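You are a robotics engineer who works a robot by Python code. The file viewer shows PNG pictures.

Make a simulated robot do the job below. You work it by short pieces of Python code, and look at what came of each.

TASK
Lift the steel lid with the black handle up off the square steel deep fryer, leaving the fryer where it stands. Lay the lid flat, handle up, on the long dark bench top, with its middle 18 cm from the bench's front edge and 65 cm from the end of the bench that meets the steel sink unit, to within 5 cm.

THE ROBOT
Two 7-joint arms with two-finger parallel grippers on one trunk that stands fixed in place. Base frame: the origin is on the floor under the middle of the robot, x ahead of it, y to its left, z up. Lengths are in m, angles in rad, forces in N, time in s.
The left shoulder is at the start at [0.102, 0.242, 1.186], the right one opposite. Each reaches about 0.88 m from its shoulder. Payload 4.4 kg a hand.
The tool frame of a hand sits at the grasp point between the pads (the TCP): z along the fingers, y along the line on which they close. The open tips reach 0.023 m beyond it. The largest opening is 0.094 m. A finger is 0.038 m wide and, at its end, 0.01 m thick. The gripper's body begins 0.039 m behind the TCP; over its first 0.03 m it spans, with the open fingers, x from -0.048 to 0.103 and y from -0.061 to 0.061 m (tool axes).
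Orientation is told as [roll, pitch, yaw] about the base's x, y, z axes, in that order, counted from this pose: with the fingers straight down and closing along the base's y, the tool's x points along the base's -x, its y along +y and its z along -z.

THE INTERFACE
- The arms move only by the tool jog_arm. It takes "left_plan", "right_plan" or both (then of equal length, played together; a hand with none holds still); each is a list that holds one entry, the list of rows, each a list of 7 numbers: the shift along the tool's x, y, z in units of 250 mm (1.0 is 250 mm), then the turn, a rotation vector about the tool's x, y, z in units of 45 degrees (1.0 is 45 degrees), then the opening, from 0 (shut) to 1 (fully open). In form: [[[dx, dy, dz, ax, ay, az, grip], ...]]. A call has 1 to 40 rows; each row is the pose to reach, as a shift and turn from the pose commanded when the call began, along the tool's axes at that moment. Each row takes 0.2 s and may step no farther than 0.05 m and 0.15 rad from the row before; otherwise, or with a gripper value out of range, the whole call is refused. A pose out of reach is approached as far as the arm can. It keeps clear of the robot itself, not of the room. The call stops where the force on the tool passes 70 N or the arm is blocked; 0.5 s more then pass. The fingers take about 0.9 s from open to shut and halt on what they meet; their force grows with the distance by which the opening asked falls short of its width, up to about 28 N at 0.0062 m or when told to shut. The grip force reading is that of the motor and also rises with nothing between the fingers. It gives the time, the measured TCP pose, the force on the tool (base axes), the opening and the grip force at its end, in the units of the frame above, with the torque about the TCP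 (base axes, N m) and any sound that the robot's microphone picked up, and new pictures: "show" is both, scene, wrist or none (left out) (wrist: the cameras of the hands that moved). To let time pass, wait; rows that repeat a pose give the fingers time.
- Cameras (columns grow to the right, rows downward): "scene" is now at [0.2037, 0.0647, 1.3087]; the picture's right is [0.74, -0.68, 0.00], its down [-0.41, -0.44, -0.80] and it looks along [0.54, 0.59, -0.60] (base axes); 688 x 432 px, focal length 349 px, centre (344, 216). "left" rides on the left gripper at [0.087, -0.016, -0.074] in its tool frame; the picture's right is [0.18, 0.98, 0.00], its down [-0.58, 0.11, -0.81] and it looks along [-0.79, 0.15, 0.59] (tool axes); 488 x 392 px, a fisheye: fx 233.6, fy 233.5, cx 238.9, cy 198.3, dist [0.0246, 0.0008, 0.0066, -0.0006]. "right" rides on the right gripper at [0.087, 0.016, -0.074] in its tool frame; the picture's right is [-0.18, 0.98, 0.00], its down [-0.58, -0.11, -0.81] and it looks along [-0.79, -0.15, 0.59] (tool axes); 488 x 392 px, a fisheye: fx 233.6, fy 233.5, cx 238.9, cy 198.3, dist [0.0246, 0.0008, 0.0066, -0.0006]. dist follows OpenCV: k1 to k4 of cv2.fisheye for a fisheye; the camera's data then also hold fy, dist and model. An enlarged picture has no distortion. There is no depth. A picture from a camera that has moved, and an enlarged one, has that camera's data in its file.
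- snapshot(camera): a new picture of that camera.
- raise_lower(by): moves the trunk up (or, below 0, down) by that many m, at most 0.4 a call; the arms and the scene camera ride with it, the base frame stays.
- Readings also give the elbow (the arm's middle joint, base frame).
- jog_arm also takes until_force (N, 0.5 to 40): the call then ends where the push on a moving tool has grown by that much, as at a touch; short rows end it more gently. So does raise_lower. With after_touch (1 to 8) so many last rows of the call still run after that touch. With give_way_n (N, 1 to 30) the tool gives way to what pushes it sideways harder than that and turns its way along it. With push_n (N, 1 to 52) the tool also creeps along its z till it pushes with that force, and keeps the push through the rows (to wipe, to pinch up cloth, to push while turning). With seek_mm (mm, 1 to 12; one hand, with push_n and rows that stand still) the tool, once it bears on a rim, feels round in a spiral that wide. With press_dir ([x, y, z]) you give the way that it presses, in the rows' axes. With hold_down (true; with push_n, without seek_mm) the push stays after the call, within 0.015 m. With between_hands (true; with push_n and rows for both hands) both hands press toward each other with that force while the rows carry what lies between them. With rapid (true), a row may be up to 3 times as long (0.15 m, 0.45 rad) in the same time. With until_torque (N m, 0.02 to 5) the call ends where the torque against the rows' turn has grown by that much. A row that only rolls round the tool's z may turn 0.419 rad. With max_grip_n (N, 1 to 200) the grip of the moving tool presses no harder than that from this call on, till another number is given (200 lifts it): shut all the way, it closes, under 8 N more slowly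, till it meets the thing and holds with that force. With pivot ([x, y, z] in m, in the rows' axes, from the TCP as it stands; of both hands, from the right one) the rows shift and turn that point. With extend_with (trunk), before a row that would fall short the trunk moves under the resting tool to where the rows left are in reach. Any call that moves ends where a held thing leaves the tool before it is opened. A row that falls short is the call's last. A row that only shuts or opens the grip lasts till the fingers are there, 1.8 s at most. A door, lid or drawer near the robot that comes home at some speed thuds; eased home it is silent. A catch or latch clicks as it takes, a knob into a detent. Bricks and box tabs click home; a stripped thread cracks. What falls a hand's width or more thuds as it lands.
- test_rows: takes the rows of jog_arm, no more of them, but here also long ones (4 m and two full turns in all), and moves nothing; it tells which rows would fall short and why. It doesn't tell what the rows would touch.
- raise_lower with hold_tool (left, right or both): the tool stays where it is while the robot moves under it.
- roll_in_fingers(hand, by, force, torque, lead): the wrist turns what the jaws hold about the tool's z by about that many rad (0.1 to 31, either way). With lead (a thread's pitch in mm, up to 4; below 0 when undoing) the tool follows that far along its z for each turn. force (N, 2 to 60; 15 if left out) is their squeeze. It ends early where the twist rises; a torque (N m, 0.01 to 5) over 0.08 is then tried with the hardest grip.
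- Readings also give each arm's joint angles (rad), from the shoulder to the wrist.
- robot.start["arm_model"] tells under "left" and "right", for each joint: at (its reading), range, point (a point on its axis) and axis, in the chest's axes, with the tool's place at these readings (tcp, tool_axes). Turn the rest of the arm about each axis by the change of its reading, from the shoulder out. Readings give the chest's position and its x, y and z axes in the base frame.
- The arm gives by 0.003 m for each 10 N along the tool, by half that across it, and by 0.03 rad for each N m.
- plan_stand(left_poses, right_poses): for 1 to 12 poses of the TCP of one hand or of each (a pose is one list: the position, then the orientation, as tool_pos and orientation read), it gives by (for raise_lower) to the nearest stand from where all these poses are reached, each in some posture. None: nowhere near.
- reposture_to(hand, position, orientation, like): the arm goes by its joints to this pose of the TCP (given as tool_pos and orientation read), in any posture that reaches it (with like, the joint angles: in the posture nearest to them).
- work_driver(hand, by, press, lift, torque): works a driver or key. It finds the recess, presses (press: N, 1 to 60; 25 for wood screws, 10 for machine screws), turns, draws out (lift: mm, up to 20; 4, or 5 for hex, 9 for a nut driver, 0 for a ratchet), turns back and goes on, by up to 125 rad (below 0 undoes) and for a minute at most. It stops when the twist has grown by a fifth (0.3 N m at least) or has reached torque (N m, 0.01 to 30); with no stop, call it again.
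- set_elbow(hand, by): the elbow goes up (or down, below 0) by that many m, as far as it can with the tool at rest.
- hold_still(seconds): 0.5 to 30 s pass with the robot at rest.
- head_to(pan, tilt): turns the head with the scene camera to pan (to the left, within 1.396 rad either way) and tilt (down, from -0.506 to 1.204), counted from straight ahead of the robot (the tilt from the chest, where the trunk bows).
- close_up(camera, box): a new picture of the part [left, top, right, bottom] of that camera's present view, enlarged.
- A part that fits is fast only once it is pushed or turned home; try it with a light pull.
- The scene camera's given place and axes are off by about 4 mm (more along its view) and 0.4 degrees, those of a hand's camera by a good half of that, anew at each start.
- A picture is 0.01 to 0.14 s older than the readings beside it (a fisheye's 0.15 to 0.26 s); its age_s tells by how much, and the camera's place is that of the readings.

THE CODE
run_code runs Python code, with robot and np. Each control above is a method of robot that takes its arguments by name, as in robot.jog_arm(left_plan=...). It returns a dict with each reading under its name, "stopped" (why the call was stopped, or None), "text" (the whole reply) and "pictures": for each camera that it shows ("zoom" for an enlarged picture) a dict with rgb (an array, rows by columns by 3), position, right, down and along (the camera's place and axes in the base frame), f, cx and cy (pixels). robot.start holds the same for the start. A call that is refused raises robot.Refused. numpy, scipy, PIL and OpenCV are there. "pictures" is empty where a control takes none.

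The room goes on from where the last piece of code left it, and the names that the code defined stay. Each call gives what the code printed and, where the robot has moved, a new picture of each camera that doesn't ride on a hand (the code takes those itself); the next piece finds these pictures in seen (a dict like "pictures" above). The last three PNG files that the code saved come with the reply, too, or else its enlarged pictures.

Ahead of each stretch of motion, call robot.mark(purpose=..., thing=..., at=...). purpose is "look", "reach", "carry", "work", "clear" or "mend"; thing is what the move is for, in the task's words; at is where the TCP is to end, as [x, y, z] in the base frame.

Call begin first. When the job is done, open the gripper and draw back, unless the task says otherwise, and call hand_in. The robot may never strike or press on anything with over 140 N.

Request:
begin()

```text
The code runs in /workdir/runs/start0.
t: 0.0
left_tool_pos: [0.3775, 0.5172, 1.285]
left_orientation: [-0.001, -0.001, 0.002]
left_wrist_force: [-0.8, 0.1, -0.6]
left_wrist_torque: [0.01, 0.01, -0.02]
left_grip_width: 0.0939
left_finger_force: 0.1
left_joint angles: [-1.047, 1.656, 1.847, 1.908, 2.018, -2.011, 0.374]
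left_elbow: [0.0811, 0.602, 1.2905]
right_tool_pos: [0.4517, 0.0812, 1.2723]
right_orientation: [0.0, 0.0, 0.001]
right_wrist_force: [-0.8, -0.3, 0.1]
right_wrist_torque: [0.02, 0.01, -0.01]
right_grip_width: 0.0939
right_finger_force: 0.2
right_joint angles: [2.049, 0.522, -0.88, 1.782, -1.208, 1.934, -1.314]
right_elbow: [0.5038, -0.2355, 1.3009]
trunk travel left (down, up): [-0.184, 0.205]
chest position: [0.0974, 0.0002, 1.1756]
chest axes: [[0.965, 0.0002, -0.2622], [-0.0002, 1.0, 0.0], [0.2622, 0.0001, 0.965]]
head pan, tilt: [0.826, 0.649]
at 0 s; pictures: scene
```

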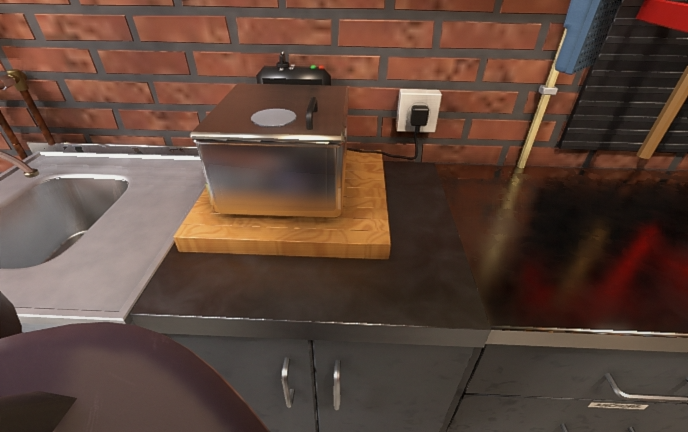

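```python
import json
s=robot.start
for k,v in s.items():
    if k not in('pictures',): print(k, v if k!='text' else '')
for k,p in s['pictures'].items():
    print(k,{a:b for a,b in p.items() if a!='rgb'})
from PIL import Image
p=robot.snapshot(camera='scene')
print(p['text'])
P0=p['pictures']['scene']
Image.fromarray(P0['rgb']).resize((1376,864),Image.LANCZOS).save('s0.png')
for h in ['left','right']:
    p=robot.snapshot(camera=h)
    globals()['W0'+h]=p['pictures'][h]
    Image.fromarray(p['pictures'][h]['rgb']).resize((976,784),Image.LANCZOS).save(h+'0.png')
    print({a:b for a,b in p['pictures'][h].items() if a!='rgb'})
```

```text
stopped None
text 
t 0.0
left_tool_pos [0.3775, 0.5172, 1.285]
left_orientation [-0.001, -0.001, 0.002]
left_wrist_force [-0.8, 0.1, -0.6]
left_wrist_torque [0.01, 0.01, -0.02]
left_grip_width 0.0939
left_finger_force 0.1
left_joint angles [-1.047, 1.656, 1.847, 1.908, 2.018, -2.011, 0.374]
left_elbow [0.0811, 0.602, 1.2905]
right_tool_pos [0.4517, 0.0812, 1.2723]
right_orientation [0.0, 0.0, 0.001]
right_wrist_force [-0.8, -0.3, 0.1]
right_wrist_torque [0.02, 0.01, -0.01]
right_grip_width 0.0939
right_finger_force 0.2
right_joint angles [2.049, 0.522, -0.88, 1.782, -1.208, 1.934, -1.314]
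right_elbow [0.5038, -0.2355, 1.3009]
trunk travel left (down, up) [-0.184, 0.205]
chest position [0.0974, 0.0002, 1.1756]
chest axes [[0.965, 0.0002, -0.2622], [-0.0002, 1.0, 0.0], [0.2622, 0.0001, 0.965]]
head pan, tilt [0.826, 0.649]
arm_model {'left': {'at': [-1.0479, 1.65597, 1.84656, 1.90799, 2.0183, -2.0101, 0.37367], 'range': [[-1.15192, 2.96706], [-0.40143, 2.56563], [-2.56563, 2.56563], [0.03491, 2.51327], [-2.86234, 2.86234], [-2.00713, 2.00713], [-3.00197, 3.00197]], 'point': [[0.02, 0.1708, 0.0], [0.0011, 0.2415, 0.0105], [-0.0197, 0.3499, 0.0315], [-0.0466, 0.6024, 0.1038], [0.0326, 0.5945, 0.1869], [0.1974, 0.5167, 0.3352], [0.2119, 0.5167, 0.2821]], 'axis': [[0.0, -0.9553, -0.2955], [0.4993, 0.256, -0.8277], [0.1846, -0.9648, -0.1871], [0.711, 0.2625, -0.6523], [-0.7014, 0.3311, -0.6312], [-0.353, -0.9307, -0.096], [-0.2622, -0.0001, 0.965]], 'slides': [False, False, False, False, False, False, False], 'tcp': [0.2399, 0.5167, 0.1789], 'tool_axes': [[-0.965, 0.0008, -0.2622], [0.0007, 1.0, 0.0003], [0.2622, 0.0001, -0.965]]}, 'right': {'at': [2.04971, 0.52116, -0.87947, 1.78216, -1.20724, 1.93365, -1.31423], 'range': [[-1.15192, 2.96706], [-0.40143, 2.56563], [-2.56563, 2.56563], [0.03491, 2.51327], [-2.86234, 2.86234], [-2.00713, 2.00713], [-3.00197, 3.00197]], 'point': [[0.02, -0.1708, 0.0], [0.0394, -0.2353, 0.0305], [0.1367, -0.244, 0.086], [0.359, -0.2353, 0.228], [0.3493, -0.1317, 0.2769], [0.2736, 0.0808, 0.3428], [0.288, 0.0808, 0.2897]], 'axis': [[0.0, -0.9553, 0.2955], [0.4608, -0.2623, -0.8479], [0.8659, -0.0768, 0.4943], [-0.4791, -0.4112, 0.7755], [-0.3221, 0.9042, 0.2804], [-0.9335, -0.2541, -0.2531], [0.2616, 0.0, -0.9652]], 'slides': [False, False, False, False, False, False, False], 'tcp': [0.316, 0.0808, 0.1865], 'tool_axes': [[-0.9652, -0.0003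, -0.2616], [-0.0003, 1.0, -0.0001], [0.2616, 0.0, -0.9652]]}}
scene {'position': array([0.2037, 0.0647, 1.3087]), 'right': array([ 0.7356, -0.6774,  0.    ]), 'down': array([-0.4092, -0.4444, -0.7969]), 'along': array([ 0.5398,  0.5862, -0.6041]), 'f': 349.2, 'cx': 344.0, 'cy': 216.0, 'age_s': 0.13}
right {'position': array([0.3668, 0.098 , 1.3462]), 'right': array([ 1.841e-01,  9.829e-01, -7.000e-04]), 'down': array([ 0.5835, -0.1087,  0.8048]), 'along': array([ 0.791 , -0.1486, -0.5935]), 'f': 233.6, 'cx': 238.9, 'cy': 198.3, 'fy': 233.5, 'dist': array([ 0.0246,  0.0008,  0.0066, -0.0006]), 'model': 'fisheye', 'age_s': 0.215}
left {'position': array([0.2896, 0.4995, 1.3589]), 'right': array([-0.1845,  0.9828,  0.0015]), 'down': array([0.5835, 0.1082, 0.8049]), 'along': array([ 0.7909,  0.1495, -0.5934]), 'f': 233.6, 'cx': 238.9, 'cy': 198.3, 'fy': 233.5, 'dist': array([ 0.0246,  0.0008,  0.0066, -0.0006]), 'model': 'fisheye', 'age_s': 0.198}
taken
{'position': array([0.2896, 0.4995, 1.3589]), 'right': array([-0.1845,  0.9828,  0.0015]), 'down': array([0.5835, 0.1082, 0.8049]), 'along': array([ 0.7909,  0.1495, -0.5934]), 'f': 233.6, 'cx': 238.9, 'cy': 198.3, 'fy': 233.5, 'dist': array([ 0.0246,  0.0008,  0.0066, -0.0006]), 'model': 'fisheye', 'age_s': 0.198}
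{'position': array([0.3668, 0.098 , 1.3462]), 'right': array([ 1.841e-01,  9.829e-01, -7.000e-04]), 'down': array([ 0.5835, -0.1087,  0.8048]), 'along': array([ 0.791 , -0.1486, -0.5935]), 'f': 233.6, 'cx': 238.9, 'cy': 198.3, 'fy': 233.5, 'dist': array([ 0.0246,  0.0008,  0.0066, -0.0006]), 'model': 'fisheye', 'age_s': 0.215}
at 0 s; pictures: s0.png, left0.png, right0.png
```

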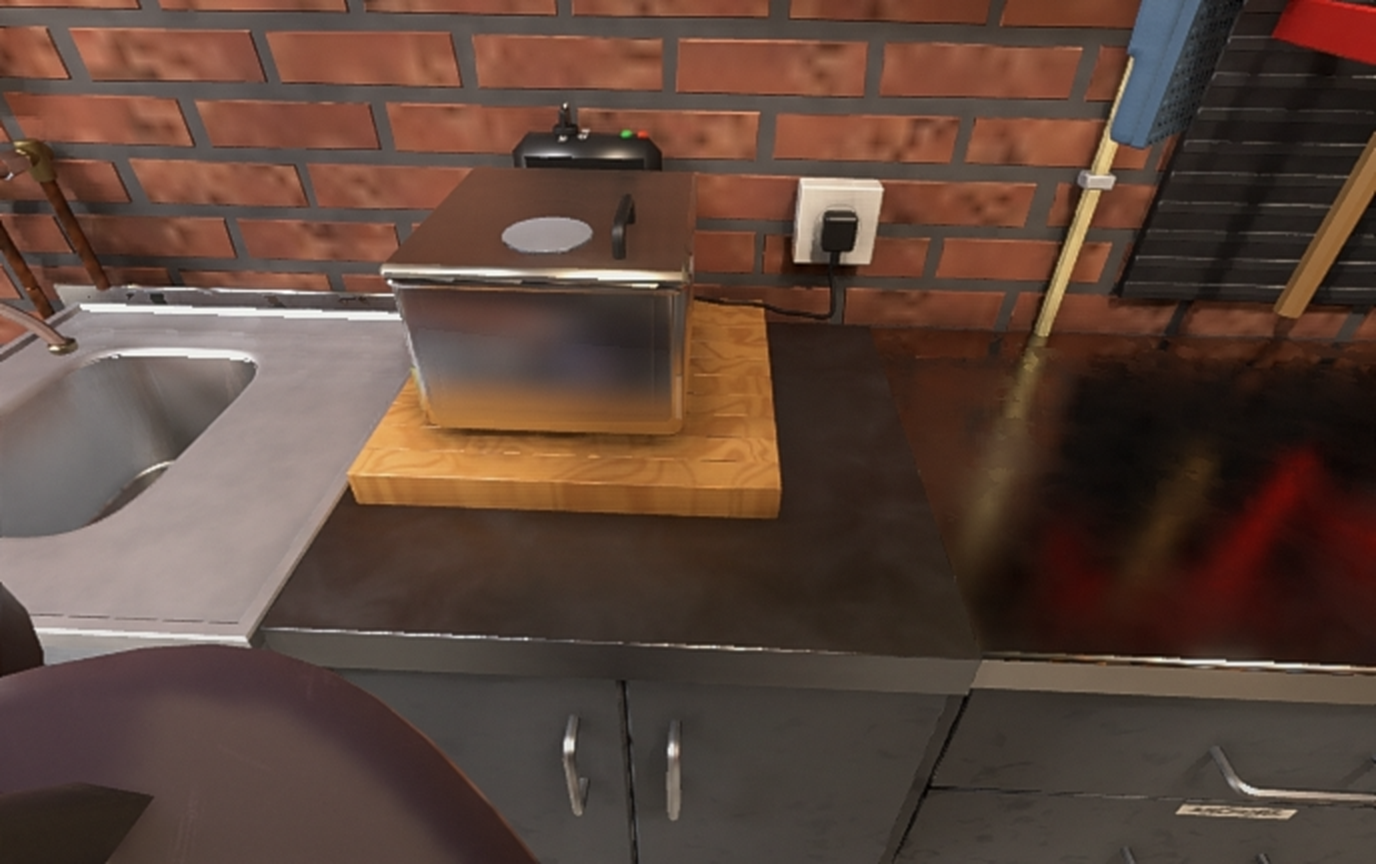

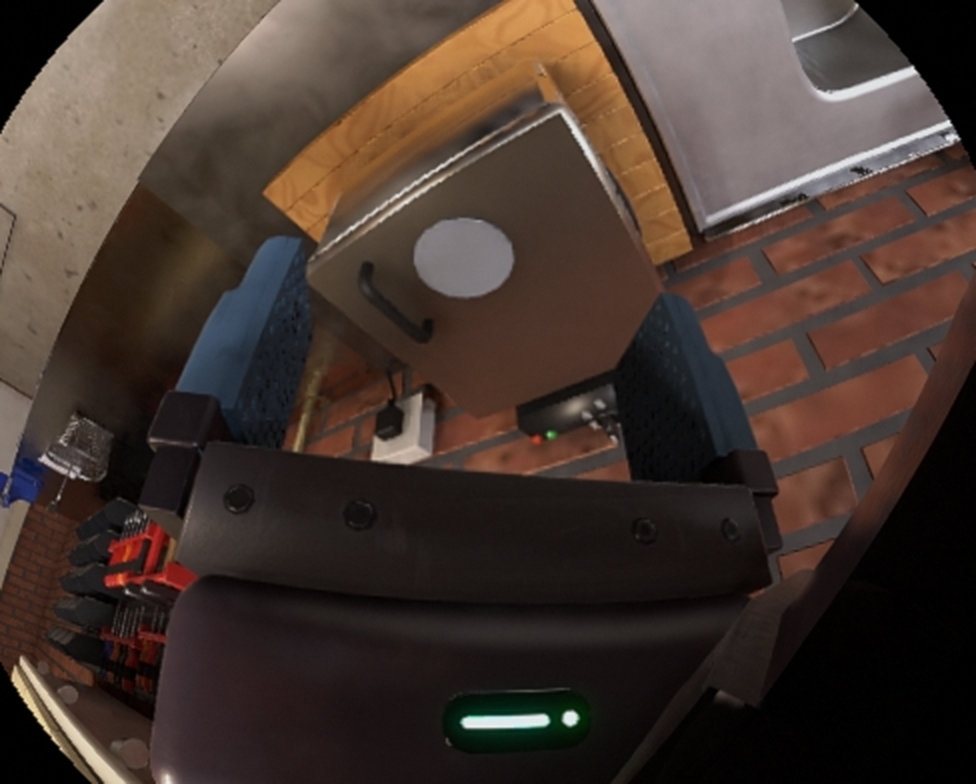

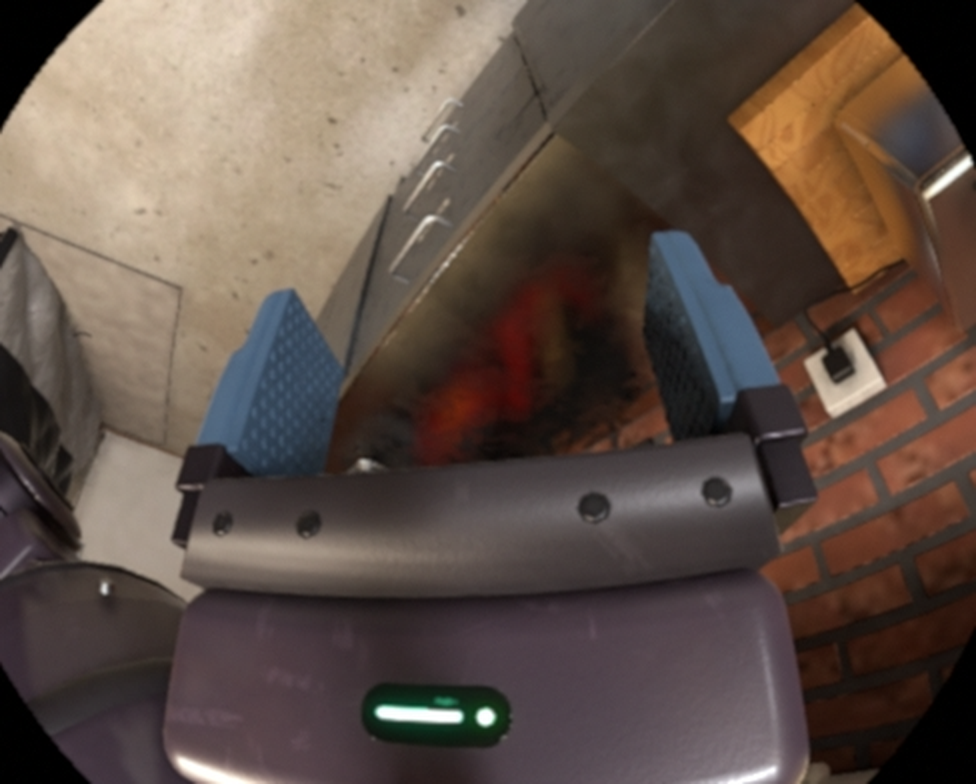

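```python
def cu(cam,box,name):
    p=robot.close_up(camera=cam,box=box)['pictures']['zoom']
    print(name,p['rgb'].shape,{a:b for a,b in p.items() if a!='rgb'})
    Image.fromarray(p['rgb']).save(name+'.png')
    return p
Z1=cu('scene',[180,40,380,166],'z1')
Z2=cu('left',[140,40,350,220],'z2')
Z3=cu('scene',[280,80,360,140],'z3')
```

```text
z1 (432, 688, 3) {'position': array([0.2037, 0.0647, 1.3087]), 'right': array([ 0.7356, -0.6774,  0.    ]), 'down': array([-0.4092, -0.4444, -0.7969]), 'along': array([ 0.5398,  0.5862, -0.6041]), 'f': 1197.4, 'cx': 563.4, 'cy': 603.4, 'age_s': 0.13}
z2 (488, 488, 3) {'position': array([0.2896, 0.4995, 1.3589]), 'right': array([-0.1845,  0.9828,  0.0015]), 'down': array([0.5835, 0.1082, 0.8049]), 'along': array([ 0.7909,  0.1495, -0.5934]), 'f': 429.1, 'cx': 227.3, 'cy': 408.0, 'age_s': 0.198}
z3 (432, 688, 3) {'position': array([0.2037, 0.0647, 1.3087]), 'right': array([ 0.7356, -0.6774,  0.    ]), 'down': array([-0.4092, -0.4444, -0.7969]), 'along': array([ 0.5398,  0.5862, -0.6041]), 'f': 2514.4, 'cx': 516.8, 'cy': 979.2, 'age_s': 0.13}
at 0 s; pictures: z1.png, z2.png, z3.png
```

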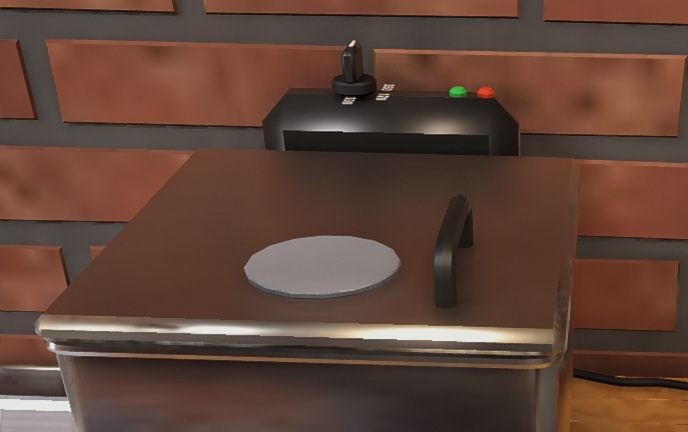

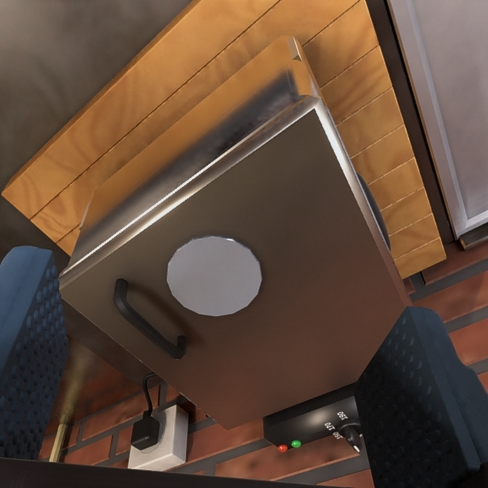

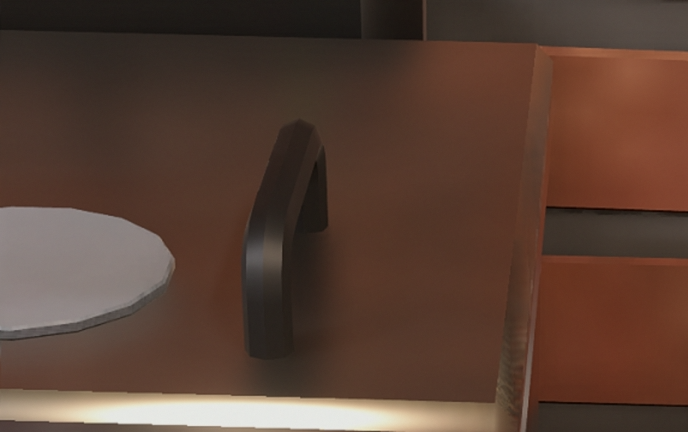

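```python
import cv2
def ray(p,u,v):
    if p.get('model')=='fisheye':
        K=np.array([[p['f'],0,p['cx']],[0,p['fy'],p['cy']],[0,0,1]])
        x,y=cv2.fisheye.undistortPoints(np.array([[[u,v]]],float),K,np.array(p['dist']))[0,0]
    else:
        x=(u-p['cx'])/p['f'];y=(v-p['cy'])/p['f']
    d=x*np.array(p['right'])+y*np.array(p['down'])+np.array(p['along'])
    return np.array(p['position']),d/np.linalg.norm(d)
def tri(*obs):
    A=np.zeros((3,3));b=np.zeros(3);rs=[ray(*o) for o in obs]
    for o,d in rs:
        M=np.eye(3)-np.outer(d,d);A+=M;b+=M@o
    X=np.linalg.solve(A,b)
    return X,[round(float(np.linalg.norm(np.cross(X-o,d))),4) for o,d in rs]
def onz(p,u,v,z):
    o,d=ray(p,u,v);return o+d*(z-o[2])/d[2]
def proj(p,X):
    q=np.array(X)-p['position'];c=np.array([q@p['right'],q@p['down'],q@p['along']])
    if p.get('model')=='fisheye':
        r=np.hypot(c[0],c[1]);th=np.arctan2(r,c[2]);k=p['dist']
        td=th*(1+k[0]*th**2+k[1]*th**4+k[2]*th**6+k[3]*th**8)
        return np.array([p['cx']+p['f']*td*c[0]/r,p['cy']+p['fy']*td*c[1]/r])
    return np.array([p['cx']+p['f']*c[0]/c[2],p['cy']+p['f']*c[1]/c[2]])
np.set_printoptions(precision=4,suppress=True)
Z4=cu('left',[165,115,235,185],'z4')
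Z5=cu('right',[240,0,488,220],'z5')
Z6=cu('scene',[400,250,600,376],'z6')
print('handle near foot',tri((Z1,445,303),(Z2,122,283)))
print('handle far foot',tri((Z1,465,245),(Z2,181,341)))
print('disc',tri((Z1,322,265),(Z2,214,276)))
print('lid FL',tri((Z1,43,316),(Z2,316,109)))
print('lid FR',tri((Z1,555,329),(Z2,63,291)))
print('lid BR',tri((Z1,573,159),(Z2,228,429)))
print('green',tri((Z1,458,91),(Z2,296,444)))
print('red',tri((Z1,486,92),(Z2,283,448)))
print('board FR top',tri((P0,390,244),(Z2,2,194),(W0right,364.5,59)))
print('seam front',tri((P0,490.5,328),(W0left,69,91),(W0right,277,66)))
```

```text
z4 (488, 488, 3) {'position': array([0.2896, 0.4995, 1.3589]), 'right': array([-0.1845,  0.9828,  0.0015]), 'down': array([0.5835, 0.1082, 0.8049]), 'along': array([ 0.7909,  0.1495, -0.5934]), 'f': 1491.9, 'cx': 510.4, 'cy': 572.7, 'age_s': 0.198}
z5 (488, 488, 3) {'position': array([0.3668, 0.098 , 1.3462]), 'right': array([ 0.1841,  0.9829, -0.0007]), 'down': array([ 0.5835, -0.1087,  0.8048]), 'along': array([ 0.791 , -0.1486, -0.5935]), 'f': 213.0, 'cx': 31.0, 'cy': 456.6, 'age_s': 0.215}
z6 (432, 688, 3) {'position': array([0.2037, 0.0647, 1.3087]), 'right': array([ 0.7356, -0.6774,  0.    ]), 'down': array([-0.4092, -0.4444, -0.7969]), 'along': array([ 0.5398,  0.5862, -0.6041]), 'f': 1197.4, 'cx': -190.9, 'cy': -116.6, 'age_s': 0.13}
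handle near foot (array([0.4987, 0.4608, 1.0992]), [0.0002, 0.0002])
handle far foot (array([0.5491, 0.5091, 1.0992]), [0.0003, 0.0003])
disc (array([0.4785, 0.5255, 1.1026]), [0.0007, 0.0007])
lid FL (array([0.3654, 0.5617, 1.1011]), [0.0015, 0.0015])
lid FR (array([0.5202, 0.4154, 1.0944]), [0.0017, 0.0017])
lid BR (array([0.6785, 0.5733, 1.0975]), [0.0013, 0.0013])
green (array([0.6495, 0.6392, 1.127 ]), [0.0013, 0.0013])
red (array([0.6616, 0.6289, 1.126 ]), [0.0016, 0.0016])
board FR top (array([0.5407, 0.3167, 0.9306]), [0.0075, 0.0056, 0.0118])
seam front (array([0.5496, 0.1395, 0.8991]), [0.0036, 0.0026, 0.0011])
at 0 s; pictures: z4.png, z5.png, z6.png
```

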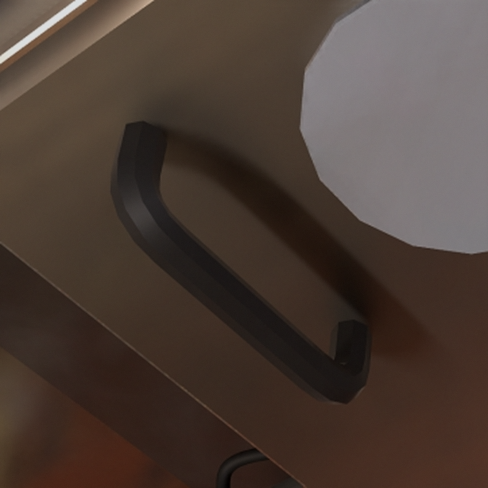

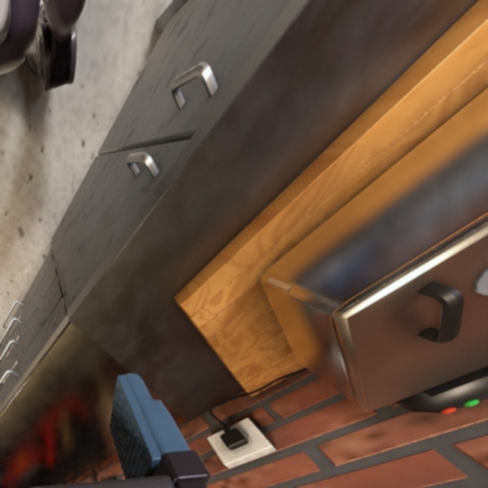

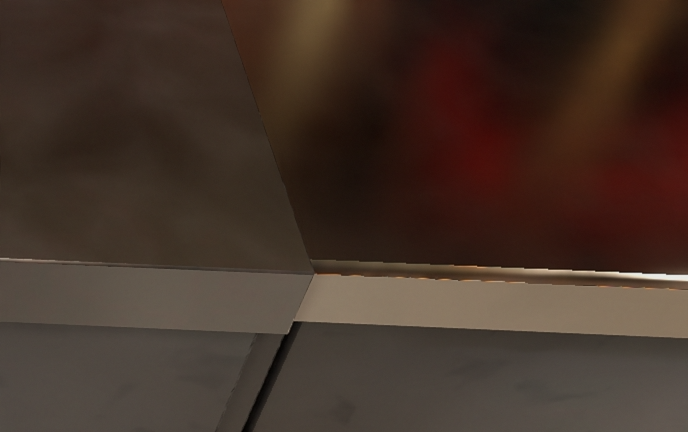

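```python
Z7=cu('scene',[90,270,230,358],'z7')
Z8=cu('right',[240,30,320,110],'z8')
Z9=cu('left',[30,50,110,130],'z9')
for n,(u,v) in dict(fl=(131,314),f1=(250,319),f2=(400,324),seam=(490.5,329),f3=(680,335),seamback=(435,163),sinkfr=(124,319),sinkmid=(174,243),boardFLb=(178,251),boardFRb=(389,258.5),back2=(680,170)).items():
    print(n,onz(P0,u,v,0.90))
for n,(u,v) in dict(FL=(43,315),FR=(555,329),BR=(573,159),BL=(196,150)).items():
    print(n,onz(Z1,u,v,1.099))
```

```text
z7 (432, 688, 3) {'position': array([0.2037, 0.0647, 1.3087]), 'right': array([ 0.7356, -0.6774,  0.    ]), 'down': array([-0.4092, -0.4444, -0.7969]), 'along': array([ 0.5398,  0.5862, -0.6041]), 'f': 1714.4, 'cx': 1247.3, 'cy': -265.1, 'age_s': 0.13}
z8 (488, 488, 3) {'position': array([0.3668, 0.098 , 1.3462]), 'right': array([ 0.1841,  0.9829, -0.0007]), 'down': array([ 0.5835, -0.1087,  0.8048]), 'along': array([ 0.791 , -0.1486, -0.5935]), 'f': 961.7, 'cx': 32.1, 'cy': 868.5, 'age_s': 0.215}
z9 (488, 488, 3) {'position': array([0.2896, 0.4995, 1.3589]), 'right': array([-0.1845,  0.9828,  0.0015]), 'down': array([0.5835, 0.1082, 0.8049]), 'along': array([ 0.7909,  0.1495, -0.5934]), 'f': 595.6, 'cx': 862.2, 'cy': 649.4, 'age_s': 0.198}
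fl [0.192  0.4966 0.9   ]
f1 [0.3114 0.3752 0.9   ]
f2 [0.4589 0.2281 0.9   ]
seam [0.5432 0.1397 0.9   ]
f3 [ 0.7209 -0.0366  0.9   ]
seamback [0.875  0.4683 0.9   ]
sinkfr [0.1821 0.4942 0.9   ]
sinkmid [0.2958 0.6059 0.9   ]
boardFLb [0.2928 0.5808 0.9   ]
boardFRb [0.5446 0.324  0.9   ]
back2 [1.2694 0.0589 0.9   ]
FL [0.3658 0.5672 1.099 ]
FR [0.5164 0.4094 1.099 ]
BR [0.6781 0.5718 1.099 ]
BL [0.529  0.7321 1.099 ]
at 0 s; pictures: z7.png, z8.png, z9.png
```

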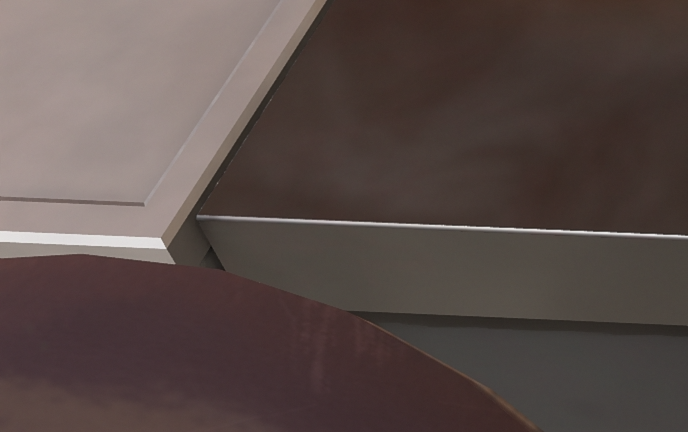

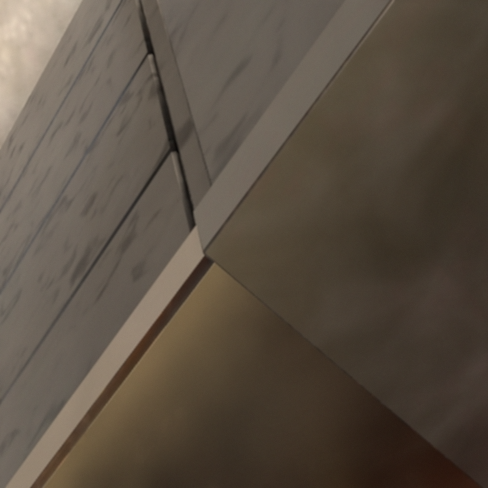

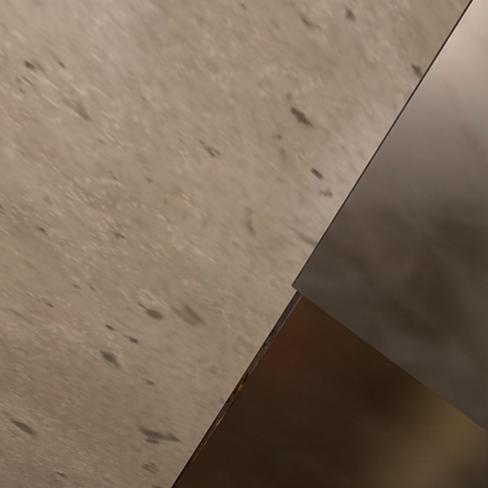

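```python
print('seam corner',tri((Z6,314,273),(Z8,205,254),(Z9,293,287)))
print('bench FL',onz(Z7,197,216,0.90),onz(Z7,686,236,0.90),onz(Z7,325,15,0.90), onz(Z6,314,273,0.9))
Za=cu('left',[0,170,110,280],'za')
Zb=cu('right',[448,60,488,140],'zb')
print('near foot',tri((Z3,269,350),(Z4,146,134),(Z5,423,291)), tri((Z3,269,350),(Z4,146,134)))
print('far foot',tri((Z3,309,226),(Z4,351,332),(Z5,424,333)), tri((Z3,309,226),(Z4,351,332)))
A=tri((Z3,269,350),(Z4,146,134))[0];B=tri((Z3,309,226),(Z4,351,332))[0]
hd=(B-A);hd[2]=0;print(np.linalg.norm(hd),np.degrees(np.arctan2(hd[1],hd[0])));hd/=np.linalg.norm(hd)
hn=np.array([hd[1],-hd[0],0])
def onplane(p,u,v,X0,n):
    o,d=ray(p,u,v);return o+d*((X0-o)@n)/(d@n)
for uv in [(137,190),(160,240),(240,305),(320,372),(345,385)]:
    X=onplane(Z4,*uv,A,hn);print(uv,(X-A)@hd,X[2]-A[2])
for uv in [(451,295),(451,315),(448,335)]:
    X=onplane(Z5,*uv,A,hn);print(uv,(X-A)@hd,X[2]-A[2])
from scipy.spatial.transform import Rotation as Rot
R0=np.diag([-1.,1,-1])
def Rof(o): return Rot.from_euler('xyz',o).as_matrix()@R0
Rr=Rof(s['right_orientation']);pr=np.array(s['right_tool_pos'])
for uv in [(293,290),(343,370),(325,472),(238,445)]:
    X=onplane(W0right,uv[0]/2,uv[1]/2,pr+Rr[:,1]*-0.047,Rr[:,1]);print(uv,Rr.T@(X-pr))
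Zc=cu('right',[80,130,200,250],'zc')
```

```text
seam corner (array([0.5479, 0.1379, 0.8984]), [0.003, 0.0013, 0.0017])
bench FL [0.191  0.4975 0.9   ] [0.2913 0.3958 0.9   ] [0.2467 0.5534 0.9   ] [0.543  0.1385 0.9   ]
za (488, 488, 3) {'position': array([0.2896, 0.4995, 1.3589]), 'right': array([-0.1845,  0.9828,  0.0015]), 'down': array([0.5835, 0.1082, 0.8049]), 'along': array([ 0.7909,  0.1495, -0.5934]), 'f': 481.3, 'cx': 782.9, 'cy': 153.7, 'age_s': 0.198}
zb (488, 488, 3) {'position': array([0.3668, 0.098 , 1.3462]), 'right': array([ 0.1841,  0.9829, -0.0007]), 'down': array([ 0.5835, -0.1087,  0.8048]), 'along': array([ 0.791 , -0.1486, -0.5935]), 'f': 271.0, 'cx': -93.4, 'cy': 581.0, 'age_s': 0.215}
near foot (array([0.5031, 0.461 , 1.0951]), [0.0041, 0.002, 0.0043]) (array([0.4986, 0.461 , 1.0986]), [0.0006, 0.0006])
far foot (array([0.5522, 0.5097, 1.0957]), [0.0035, 0.0014, 0.0034]) (array([0.548 , 0.5091, 1.0989]), [0.0006, 0.0006])
0.06895680543711122 44.27271579089322
(137, 190) 0.000930435923341673 0.016259579689858805
(160, 240) 0.008990332876536701 0.023754261291510703
(240, 305) 0.03296771973153176 0.02177297145247259
(320, 372) 0.05987818866491877 0.020134181616915825
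(345, 385) 0.06870940605342797 0.017231328142148117
(451, 295) 0.013579089974254653 0.007809960861897558
(451, 315) 0.04095027741339223 0.010016073173062523
(448, 335) 0.07360034342872111 0.009932695520826762
(293, 290) [ 0.0172 -0.047   0.0198]
(343, 370) [-0.0183 -0.047   0.0203]
(325, 472) [-0.02   -0.047  -0.0158]
(238, 445) [ 0.0174 -0.047  -0.029 ]
zc (488, 488, 3) {'position': array([0.3668, 0.098 , 1.3462]), 'right': array([ 0.1841,  0.9829, -0.0007]), 'down': array([ 0.5835, -0.1087,  0.8048]), 'along': array([ 0.791 , -0.1486, -0.5935]), 'f': 745.4, 'cx': 613.0, 'cy': 277.3, 'age_s': 0.215}
at 0 s; pictures: za.png, zb.png, zc.png
```

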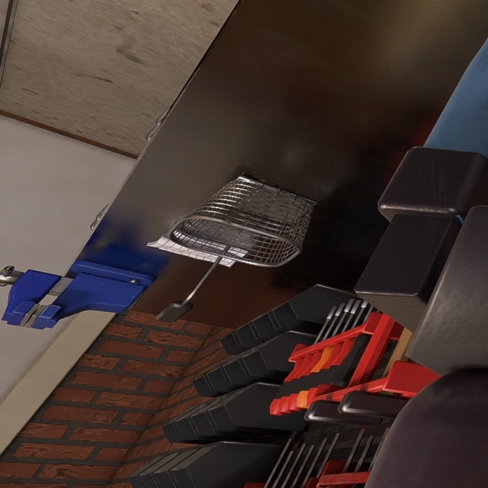

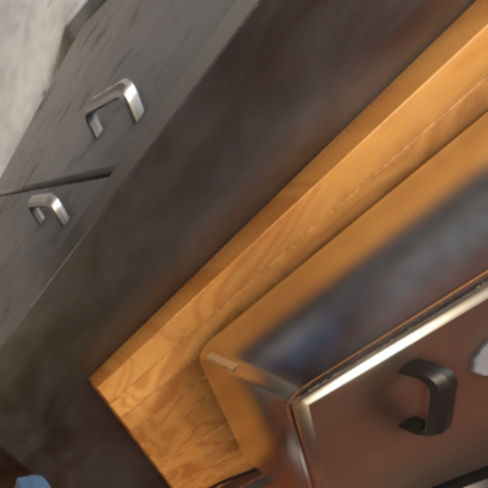

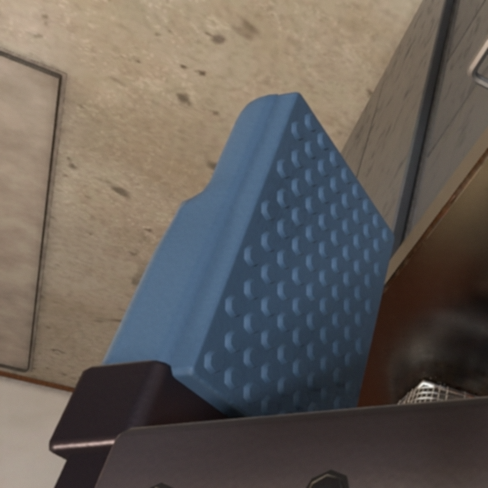

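```python
FLb=np.array([0.192,0.498,0.90]);ub=np.array([0.5455,0.138,0.9])-FLb;ub/=np.linalg.norm(ub);nb=np.array([-ub[1],ub[0],0])
TGT=FLb+0.65*ub+0.18*nb
LC=np.mean([[0.3658,0.5672],[0.5164,0.4094],[0.6781,0.5718],[0.529,0.7321]],0);LC=np.r_[LC,1.099]
print(ub,nb,TGT,LC)
yaw=np.radians(44.4)
G=B-0.011*hd;G[2]=1.099+0.026
print('G',G,'centre off',(LC-G)@hd,(LC-G)@hn)
def rows_from(p0,R_0,poses):
    out=[]
    for p,R,g in poses:
        out.append([float(x) for x in np.r_[R_0.T@(np.array(p)-p0)/0.25,Rot.from_matrix(R_0.T@R).as_rotvec()/(np.pi/4),g]])
    return out
Rz=lambda a:Rot.from_euler('z',a).as_matrix()
pl=np.array(s['left_tool_pos']);Rl=Rof(s['left_orientation'])
up=np.array([0,0,1.])
for dy in [0,-25,-45,-90]:
    d=np.radians(dy)
    Pp=TGT+Rz(d)@(G-LC);Pp[2]=0.90+0.01+0.026
    Rg=Rof([0,0,yaw]);Rp=Rof([0,0,yaw+d])
    poses=[(G+0.05*up,Rg,.5),(G,Rg,.5),(G+0.05*up,Rg,.5),(Pp+0.2*up,Rp,.5),(Pp+0.1*up,Rp,.5),(Pp,Rp,.5)]
    r=robot.test_rows(left_plan=[rows_from(pl,Rl,poses)])
    print(dy,Pp,r['text'])
    r=robot.plan_stand(left_poses=[[*map(float,G),0,0,float(yaw)],[*map(float,Pp),0,0,float(yaw+d)]]);print(r['text'])
```

```text
[ 0.7006 -0.7135  0.    ] [0.7135 0.7006 0.    ] [0.7758 0.1603 0.9   ] [0.5223 0.5701 1.099 ]
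G [0.5401 0.5014 1.125 ] centre off 0.03524024169526883 -0.06160246425873025
0 [0.7936 0.0916 0.936 ] left hand would fall short: row 4, 5, 6 (row 4: joint 2 at its end (1 is at the shoulder); short by 0.224 m and 0.0 rad; another posture of the arm reaches the last pose; with extend_with the robot looks for a place from which the rows are in reach)
by: -0.1
-25 [0.7629 0.0905 0.936 ] left hand would fall short: row 4, 5, 6 (row 4: joint 1, 2 at its end (1 is at the shoulder); short by 0.201 m and 0.192 rad; another posture of the arm reaches the last pose; with extend_with the robot looks for a place from which the rows are in reach)
by: -0.1
-45 [0.7398 0.0992 0.936 ] left hand would fall short: row 4, 5, 6 (row 4: joint 2 at its end (1 is at the shoulder); short by 0.18 m and 0.314 rad; another posture of the arm reaches the last pose; with extend_with the robot looks for a place from which the rows are in reach)
by: -0.1
-90 [0.7071 0.1426 0.936 ] left hand would fall short: row 4, 5, 6 (row 4: joint 2 at its end (1 is at the shoulder); short by 0.124 m and 0.489 rad; another posture of the arm reaches the last pose; with extend_with the robot looks for a place from which the rows are in reach)
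by: -0.1
at 0 s; pictures: scene
```

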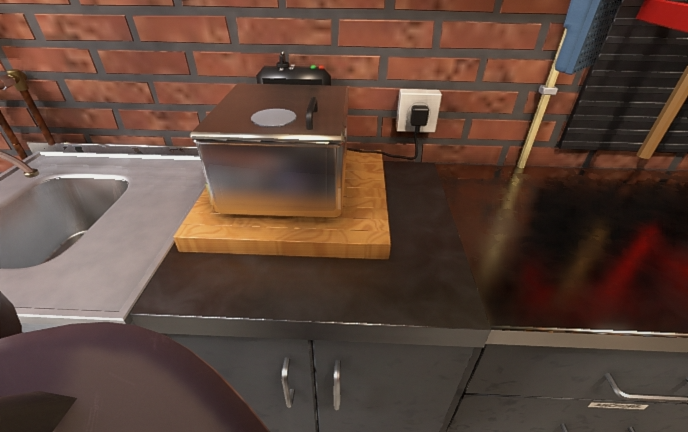

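```python
AM=s['arm_model']
def chest(r):
    return np.array(r['chest position']),np.array(r['chest axes']).T
def fk(h,q,ch):
    m=AM[h];R=np.eye(3);t=np.zeros(3);pts=[];axs=[]
    for i in range(7):
        p=np.array(m['point'][i]);a=np.array(m['axis'][i]);a=a/np.linalg.norm(a)
        pts.append(R@p+t);axs.append(R@a)
        Ri=Rot.from_rotvec(a*(q[i]-m['at'][i])).as_matrix()
        t=R@(p-Ri@p)+t;R=R@Ri
    tcp=R@np.array(m['tcp'])+t;Rt=R@np.array(m['tool_axes']).T
    c,C=ch
    return c+C@tcp,C@Rt,np.array([c+C@p for p in pts])
ch0=chest(s);q0=np.array(s['left_joint angles']);qr0=np.array(s['right_joint angles'])
print(fk('left',q0,ch0));print(fk('right',qr0,ch0))
from scipy.optimize import least_squares
rng_=np.array(AM['left']['range'])
def ik(h,p,R,ch,qi,w=0.002,qref=None):
    qref=qi if qref is None else qref
    def f(q):
        P,Rq,_=fk(h,q,ch)
        return np.r_[P-p,0.3*Rot.from_matrix(Rq@R.T).as_rotvec(),w*(q-qref)]
    r=least_squares(f,np.clip(qi,rng_[:,0]+1e-3,rng_[:,1]-1e-3),bounds=(rng_[:,0],rng_[:,1]))
    return r.x,np.linalg.norm(r.fun[:6])
Rg=Rof([0,0,yaw])
for j1 in [-1.05,-0.7,-0.3,0,0.4,0.8,1.2,1.6,2.0,2.4]:
    for dz in (0.06,):
        qi=np.array([j1,1.3,0.8-j1,1.5,1.6,-1.7,0.8])
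        def f(x):
            q=np.r_[j1,x];P,Rq,_=fk('left',q,ch0)
            return np.r_[P-(G+dz*up),0.3*Rot.from_matrix(Rq@Rg.T).as_rotvec()]
        r=least_squares(f,qi[1:],bounds=(rng_[1:,0],rng_[1:,1]))
        q=np.r_[j1,r.x];print(dz,q.round(2),round(np.linalg.norm(r.fun),4),fk('left',q,ch0)[2][3])
```

```text
(array([0.3756, 0.517 , 1.2857]), array([[-1.    ,  0.0005,  0.0005],
       [ 0.0005,  1.    ,  0.0006],
       [-0.0005,  0.0007, -1.    ]]), array([[0.1167, 0.171 , 1.1704],
       [0.1012, 0.2417, 1.1854],
       [0.0866, 0.3501, 1.2111],
       [0.0795, 0.6026, 1.2879],
       [0.1777, 0.5947, 1.3475],
       [0.3755, 0.5169, 1.4476],
       [0.3756, 0.5169, 1.3926]]))
(array([0.4518, 0.0807, 1.2724]), array([[-1.    ,  0.0012, -0.0004],
       [ 0.0012,  1.    , -0.0005],
       [ 0.0004, -0.0005, -1.    ]]), array([[ 0.1167, -0.1706,  1.1704],
       [ 0.1435, -0.2351,  1.1947],
       [ 0.2519, -0.2439,  1.2227],
       [ 0.5037, -0.2354,  1.3013],
       [ 0.5073, -0.1318,  1.351 ],
       [ 0.4518,  0.0808,  1.4344],
       [ 0.4518,  0.0808,  1.3794]]))
0.06 [-1.05  2.    1.49  1.65  1.9  -1.66  1.1 ] 0.0 [0.2051 0.5822 1.3059]
0.06 [-0.7   2.    1.11  1.66  1.94 -1.63  1.09] 0.0 [0.2036 0.5798 1.314 ]
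0.06 [-0.3   2.03  0.68  1.67  2.   -1.59  1.07] 0.0 [0.2014 0.5747 1.3281]
0.06 [ 0.    2.11  0.29  1.69  2.09 -1.5   1.03] 0.0 [0.1984 0.5614 1.3559]
0.06 [ 0.4   1.99  0.    1.78  1.99 -1.57  1.08] 0.0215 [0.1789 0.5841 1.3213]
0.06 [ 0.8   1.64 -0.11  1.74  1.73 -1.94  1.19] 0.0 [0.2342 0.6022 1.2175]
0.06 [ 1.2   1.83 -0.69  1.77  1.88 -1.73  1.14] 0.0 [0.2121 0.5946 1.282 ]
0.06 [ 1.6   1.86 -1.13  1.78  1.89 -1.69  1.13] 0.0 [0.2087 0.5913 1.2964]
0.06 [ 2.    1.86 -1.56  1.79  1.89 -1.66  1.12] 0.0 [0.2068 0.5889 1.3058]
0.06 [ 2.4   1.86 -1.98  1.78  1.89 -1.63  1.11] 0.0 [0.205  0.5861 1.315 ]
at 0 s; pictures: none, as the robot has not moved
```

```python
def ikj1(j1,p,R,ch,qi):
    def f(x):
        q=np.r_[j1,x];P,Rq,_=fk('left',q,ch)
        return np.r_[P-p,0.3*Rot.from_matrix(Rq@R.T).as_rotvec()]
    r=least_squares(f,qi[1:],bounds=(rng_[1:,0],rng_[1:,1]))
    return np.r_[j1,r.x],round(np.linalg.norm(r.fun),4)
for dy in [0,-25,-45,-90]:
    d=np.radians(dy);Pp=TGT+Rz(d)@(G-LC);Pp[2]=0.936;Rp=Rof([0,0,yaw+d])
    print(dy,robot.plan_stand(left_poses=[[*map(float,Pp),0,0,float(yaw+d)]])['text'])
    for j1 in [1.4,1.6,1.8,2.0]:
        q,e=ikj1(j1,Pp,Rp,ch0,np.array([j1,0.3,-1.2,0.8,1.6,-1.5,1.0]))
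        print('  ',q.round(2),e,fk('left',q,ch0)[2][3])
print(robot.plan_stand(left_poses=[[*map(float,G),0,0,float(yaw)]])['text'])
for j1 in (1.2,1.6):
  qg,e=ikj1(j1,G+0.09*up,Rg,ch0,np.array([j1,1.86,0.47-j1,1.78,1.89,-1.69,1.13]));print(qg,e)
  for t in np.linspace(0,1,9):
    P,R,pts=fk('left',q0+(qg-q0)*t,ch0);print(round(t,2),P,R[:,2],pts[3])
```

```text
0 by: -0.1
   [ 1.4   0.37 -0.59  0.92  0.86 -1.77  1.36] 0.0 [0.4939 0.2603 1.0514]
   [ 1.6   0.54 -1.19  0.93  1.42 -1.5   1.48] 0.0 [0.5108 0.2908 1.1266]
   [ 1.8   0.57 -1.67  0.93  1.84 -1.28  1.47] 0.0 [0.5171 0.2805 1.1894]
   [ 2.    0.5  -2.18  0.93  2.33 -1.07  1.34] 0.0 [0.5159 0.24   1.244 ]
-25 by: -0.1
   [ 1.4   0.51 -0.81  1.12  1.09 -1.72  1.09] 0.0 [0.4922 0.3048 1.062 ]
   [ 1.6   0.63 -1.26  1.13  1.47 -1.47  1.16] 0.0 [0.5064 0.3214 1.1352]
   [ 1.8   0.65 -1.66  1.13  1.79 -1.26  1.15] 0.0 [0.5126 0.309  1.1985]
   [ 2.    0.59 -2.07  1.12  2.16 -1.05  1.05] 0.0 [0.5125 0.2721 1.2554]
-45 by: -0.1
   [ 1.4   0.6  -0.91  1.26  1.2  -1.68  0.83] 0.0 [0.4881 0.3366 1.0718]
   [ 1.6   0.7  -1.3   1.26  1.5  -1.45  0.88] 0.0 [0.5007 0.3466 1.1432]
   [ 1.8   0.72 -1.67  1.26  1.76 -1.24  0.87] 0.0 [0.5069 0.3328 1.2057]
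   [ 2.    0.66 -2.04  1.26  2.07 -1.03  0.79] 0.0 [0.5077 0.2976 1.2629]
-90 by: -0.1
   [ 1.4   0.79 -1.04  1.46  1.33 -1.6   0.12] 0.0 [0.472  0.3978 1.0963]
   [ 1.6   0.86 -1.37  1.46  1.54 -1.39  0.15] 0.0 [0.4822 0.399  1.1619]
   [ 1.8   0.87 -1.7   1.46  1.74 -1.19  0.13] 0.0 [0.4888 0.383  1.2203]
   [ 2.    0.81 -2.03  1.46  1.97 -1.    0.07] 0.0 [0.4923 0.3497 1.2751]
by: 0.0
[ 1.2     1.7961 -0.591   1.7231  1.8696 -1.8352  1.1481] 0.0
0.0 [0.3756 0.517  1.2857] [ 0.0005  0.0006 -1.    ] [0.0795 0.6026 1.2879]
0.12 [0.396  0.5204 1.2603] [ 0.0002 -0.052  -0.9986] [0.0969 0.6091 1.2653]
0.25 [0.4199 0.5182 1.2389] [-0.0046 -0.0869 -0.9962] [0.1188 0.6125 1.2491]
0.38 [0.4453 0.5124 1.2226] [-0.0113 -0.1033 -0.9946] [0.1426 0.6132 1.2401]
0.5 [0.4703 0.5052 1.2118] [-0.0169 -0.1026 -0.9946] [0.166  0.6114 1.2381]
0.62 [0.4931 0.499  1.2064] [-0.0193 -0.0877 -0.9959] [0.1868 0.6079 1.2424]
0.75 [0.5129 0.4955 1.2057] [-0.0171 -0.0627 -0.9979] [0.2034 0.6034 1.2516]
0.88 [0.5287 0.4961 1.209 ] [-0.0103 -0.0319 -0.9994] [0.2148 0.5985 1.264 ]
1.0 [0.5401 0.5014 1.215 ] [ 0. -0. -1.] [0.2207 0.594  1.2777]
[ 1.6     1.8384 -1.0479  1.7402  1.8993 -1.7743  1.1293] 0.0
0.0 [0.3756 0.517  1.2857] [ 0.0005  0.0006 -1.    ] [0.0795 0.6026 1.2879]
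0.12 [0.4003 0.5171 1.2549] [-0.0043 -0.0628 -0.998 ] [0.1013 0.6098 1.2623]
0.25 [0.4289 0.5101 1.2305] [-0.0144 -0.1004 -0.9948] [0.1282 0.6128 1.2462]
0.38 [0.4579 0.4995 1.2137] [-0.0253 -0.1125 -0.9933] [0.1561 0.612  1.2402]
0.5 [0.4844 0.4895 1.2044] [-0.0322 -0.1033 -0.9941] [0.1812 0.6085 1.2434]
0.62 [0.5068 0.4832 1.2017] [-0.0327 -0.0798 -0.9963] [0.2006 0.6034 1.2537]
0.75 [0.5237 0.4829 1.2041] [-0.0262 -0.0499 -0.9984] [0.2126 0.598  1.2682]
0.88 [0.5348 0.4893 1.2094] [-0.0146 -0.0213 -0.9996] [0.2168 0.5933 1.2837]
1.0 [0.5401 0.5014 1.215 ] [ 0. -0. -1.] [0.2141 0.59   1.2972]
at 0 s; pictures: scene
```

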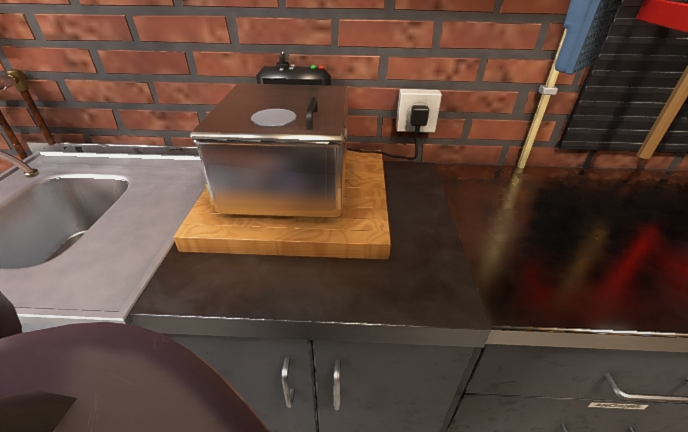

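```python
pre=G+0.08*up
qg,e=ikj1(1.5,pre,Rg,ch0,np.array([1.5,1.86,-1.0,1.78,1.89,-1.69,1.13]))
robot.mark(purpose='reach',thing='black handle of the steel lid',at=[float(x) for x in G])
r=robot.reposture_to(hand='left',position=[float(x) for x in pre],orientation=[0.,0.,float(yaw)],like=[float(x) for x in qg])
print(r['text'])
W1=robot.snapshot(camera='left')['pictures']['left']
Image.fromarray(W1['rgb']).resize((976,784),Image.LANCZOS).save('w1.png')
c=proj(W1,(A+B)/2+0.01*up);print(c)
Zd=cu('left',[int(c[0]-55),int(c[1]-55),int(c[0]+55),int(c[1]+55)],'zd')
print(proj(Zd,A),proj(Zd,B),proj(Zd,A+0.021*up),proj(Zd,B+0.021*up))
```

```text
t: 6.9
left_tool_pos: [0.5409, 0.501, 1.2055]
left_orientation: [-0.002, 0.003, 0.771]
left_wrist_force: [0.0, -0.1, 0.9]
left_wrist_torque: [0.01, 0.02, 0.0]
left_grip_width: 0.0939
left_finger_force: 0.1
left_joint angles: [1.367, 1.831, -0.82, 1.745, 1.892, -1.77, 1.133]
left_elbow: [0.2164, 0.5898, 1.287]
right_tool_pos: [0.4517, 0.0812, 1.2723]
right_orientation: [0.0, 0.0, 0.001]
right_wrist_force: [0.1, 0.4, -0.1]
right_wrist_torque: [0.0, -0.01, 0.03]
right_grip_width: 0.0939
right_finger_force: 0.0
right_joint angles: [2.049, 0.52, -0.88, 1.782, -1.208, 1.934, -1.314]
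right_elbow: [0.5038, -0.2355, 1.3009]
trunk travel left (down, up): [-0.184, 0.205]
chest position: [0.0973, 0.0001, 1.1757]
chest axes: [[0.9651, 0.0, -0.262], [0.0, 1.0, 0.0001], [0.262, -0.0001, 0.9651]]
head pan, tilt: [0.826, 0.649]
[247.5962  65.5382]
zd (488, 488, 3) {'position': array([0.4902, 0.4272, 1.2792]), 'right': array([-0.8178,  0.5754, -0.0011]), 'down': array([0.3408, 0.486 , 0.8048]), 'along': array([ 0.4636,  0.6578, -0.5936]), 'f': 699.1, 'cx': 211.1, 'cy': 730.9, 'age_s': 0.173}
[277.986   69.6296] [211.3792 411.9818] [284.7509  99.1857] [211.3069 456.7263]
at 7 s; pictures: scene, w1.png, zd.png
```

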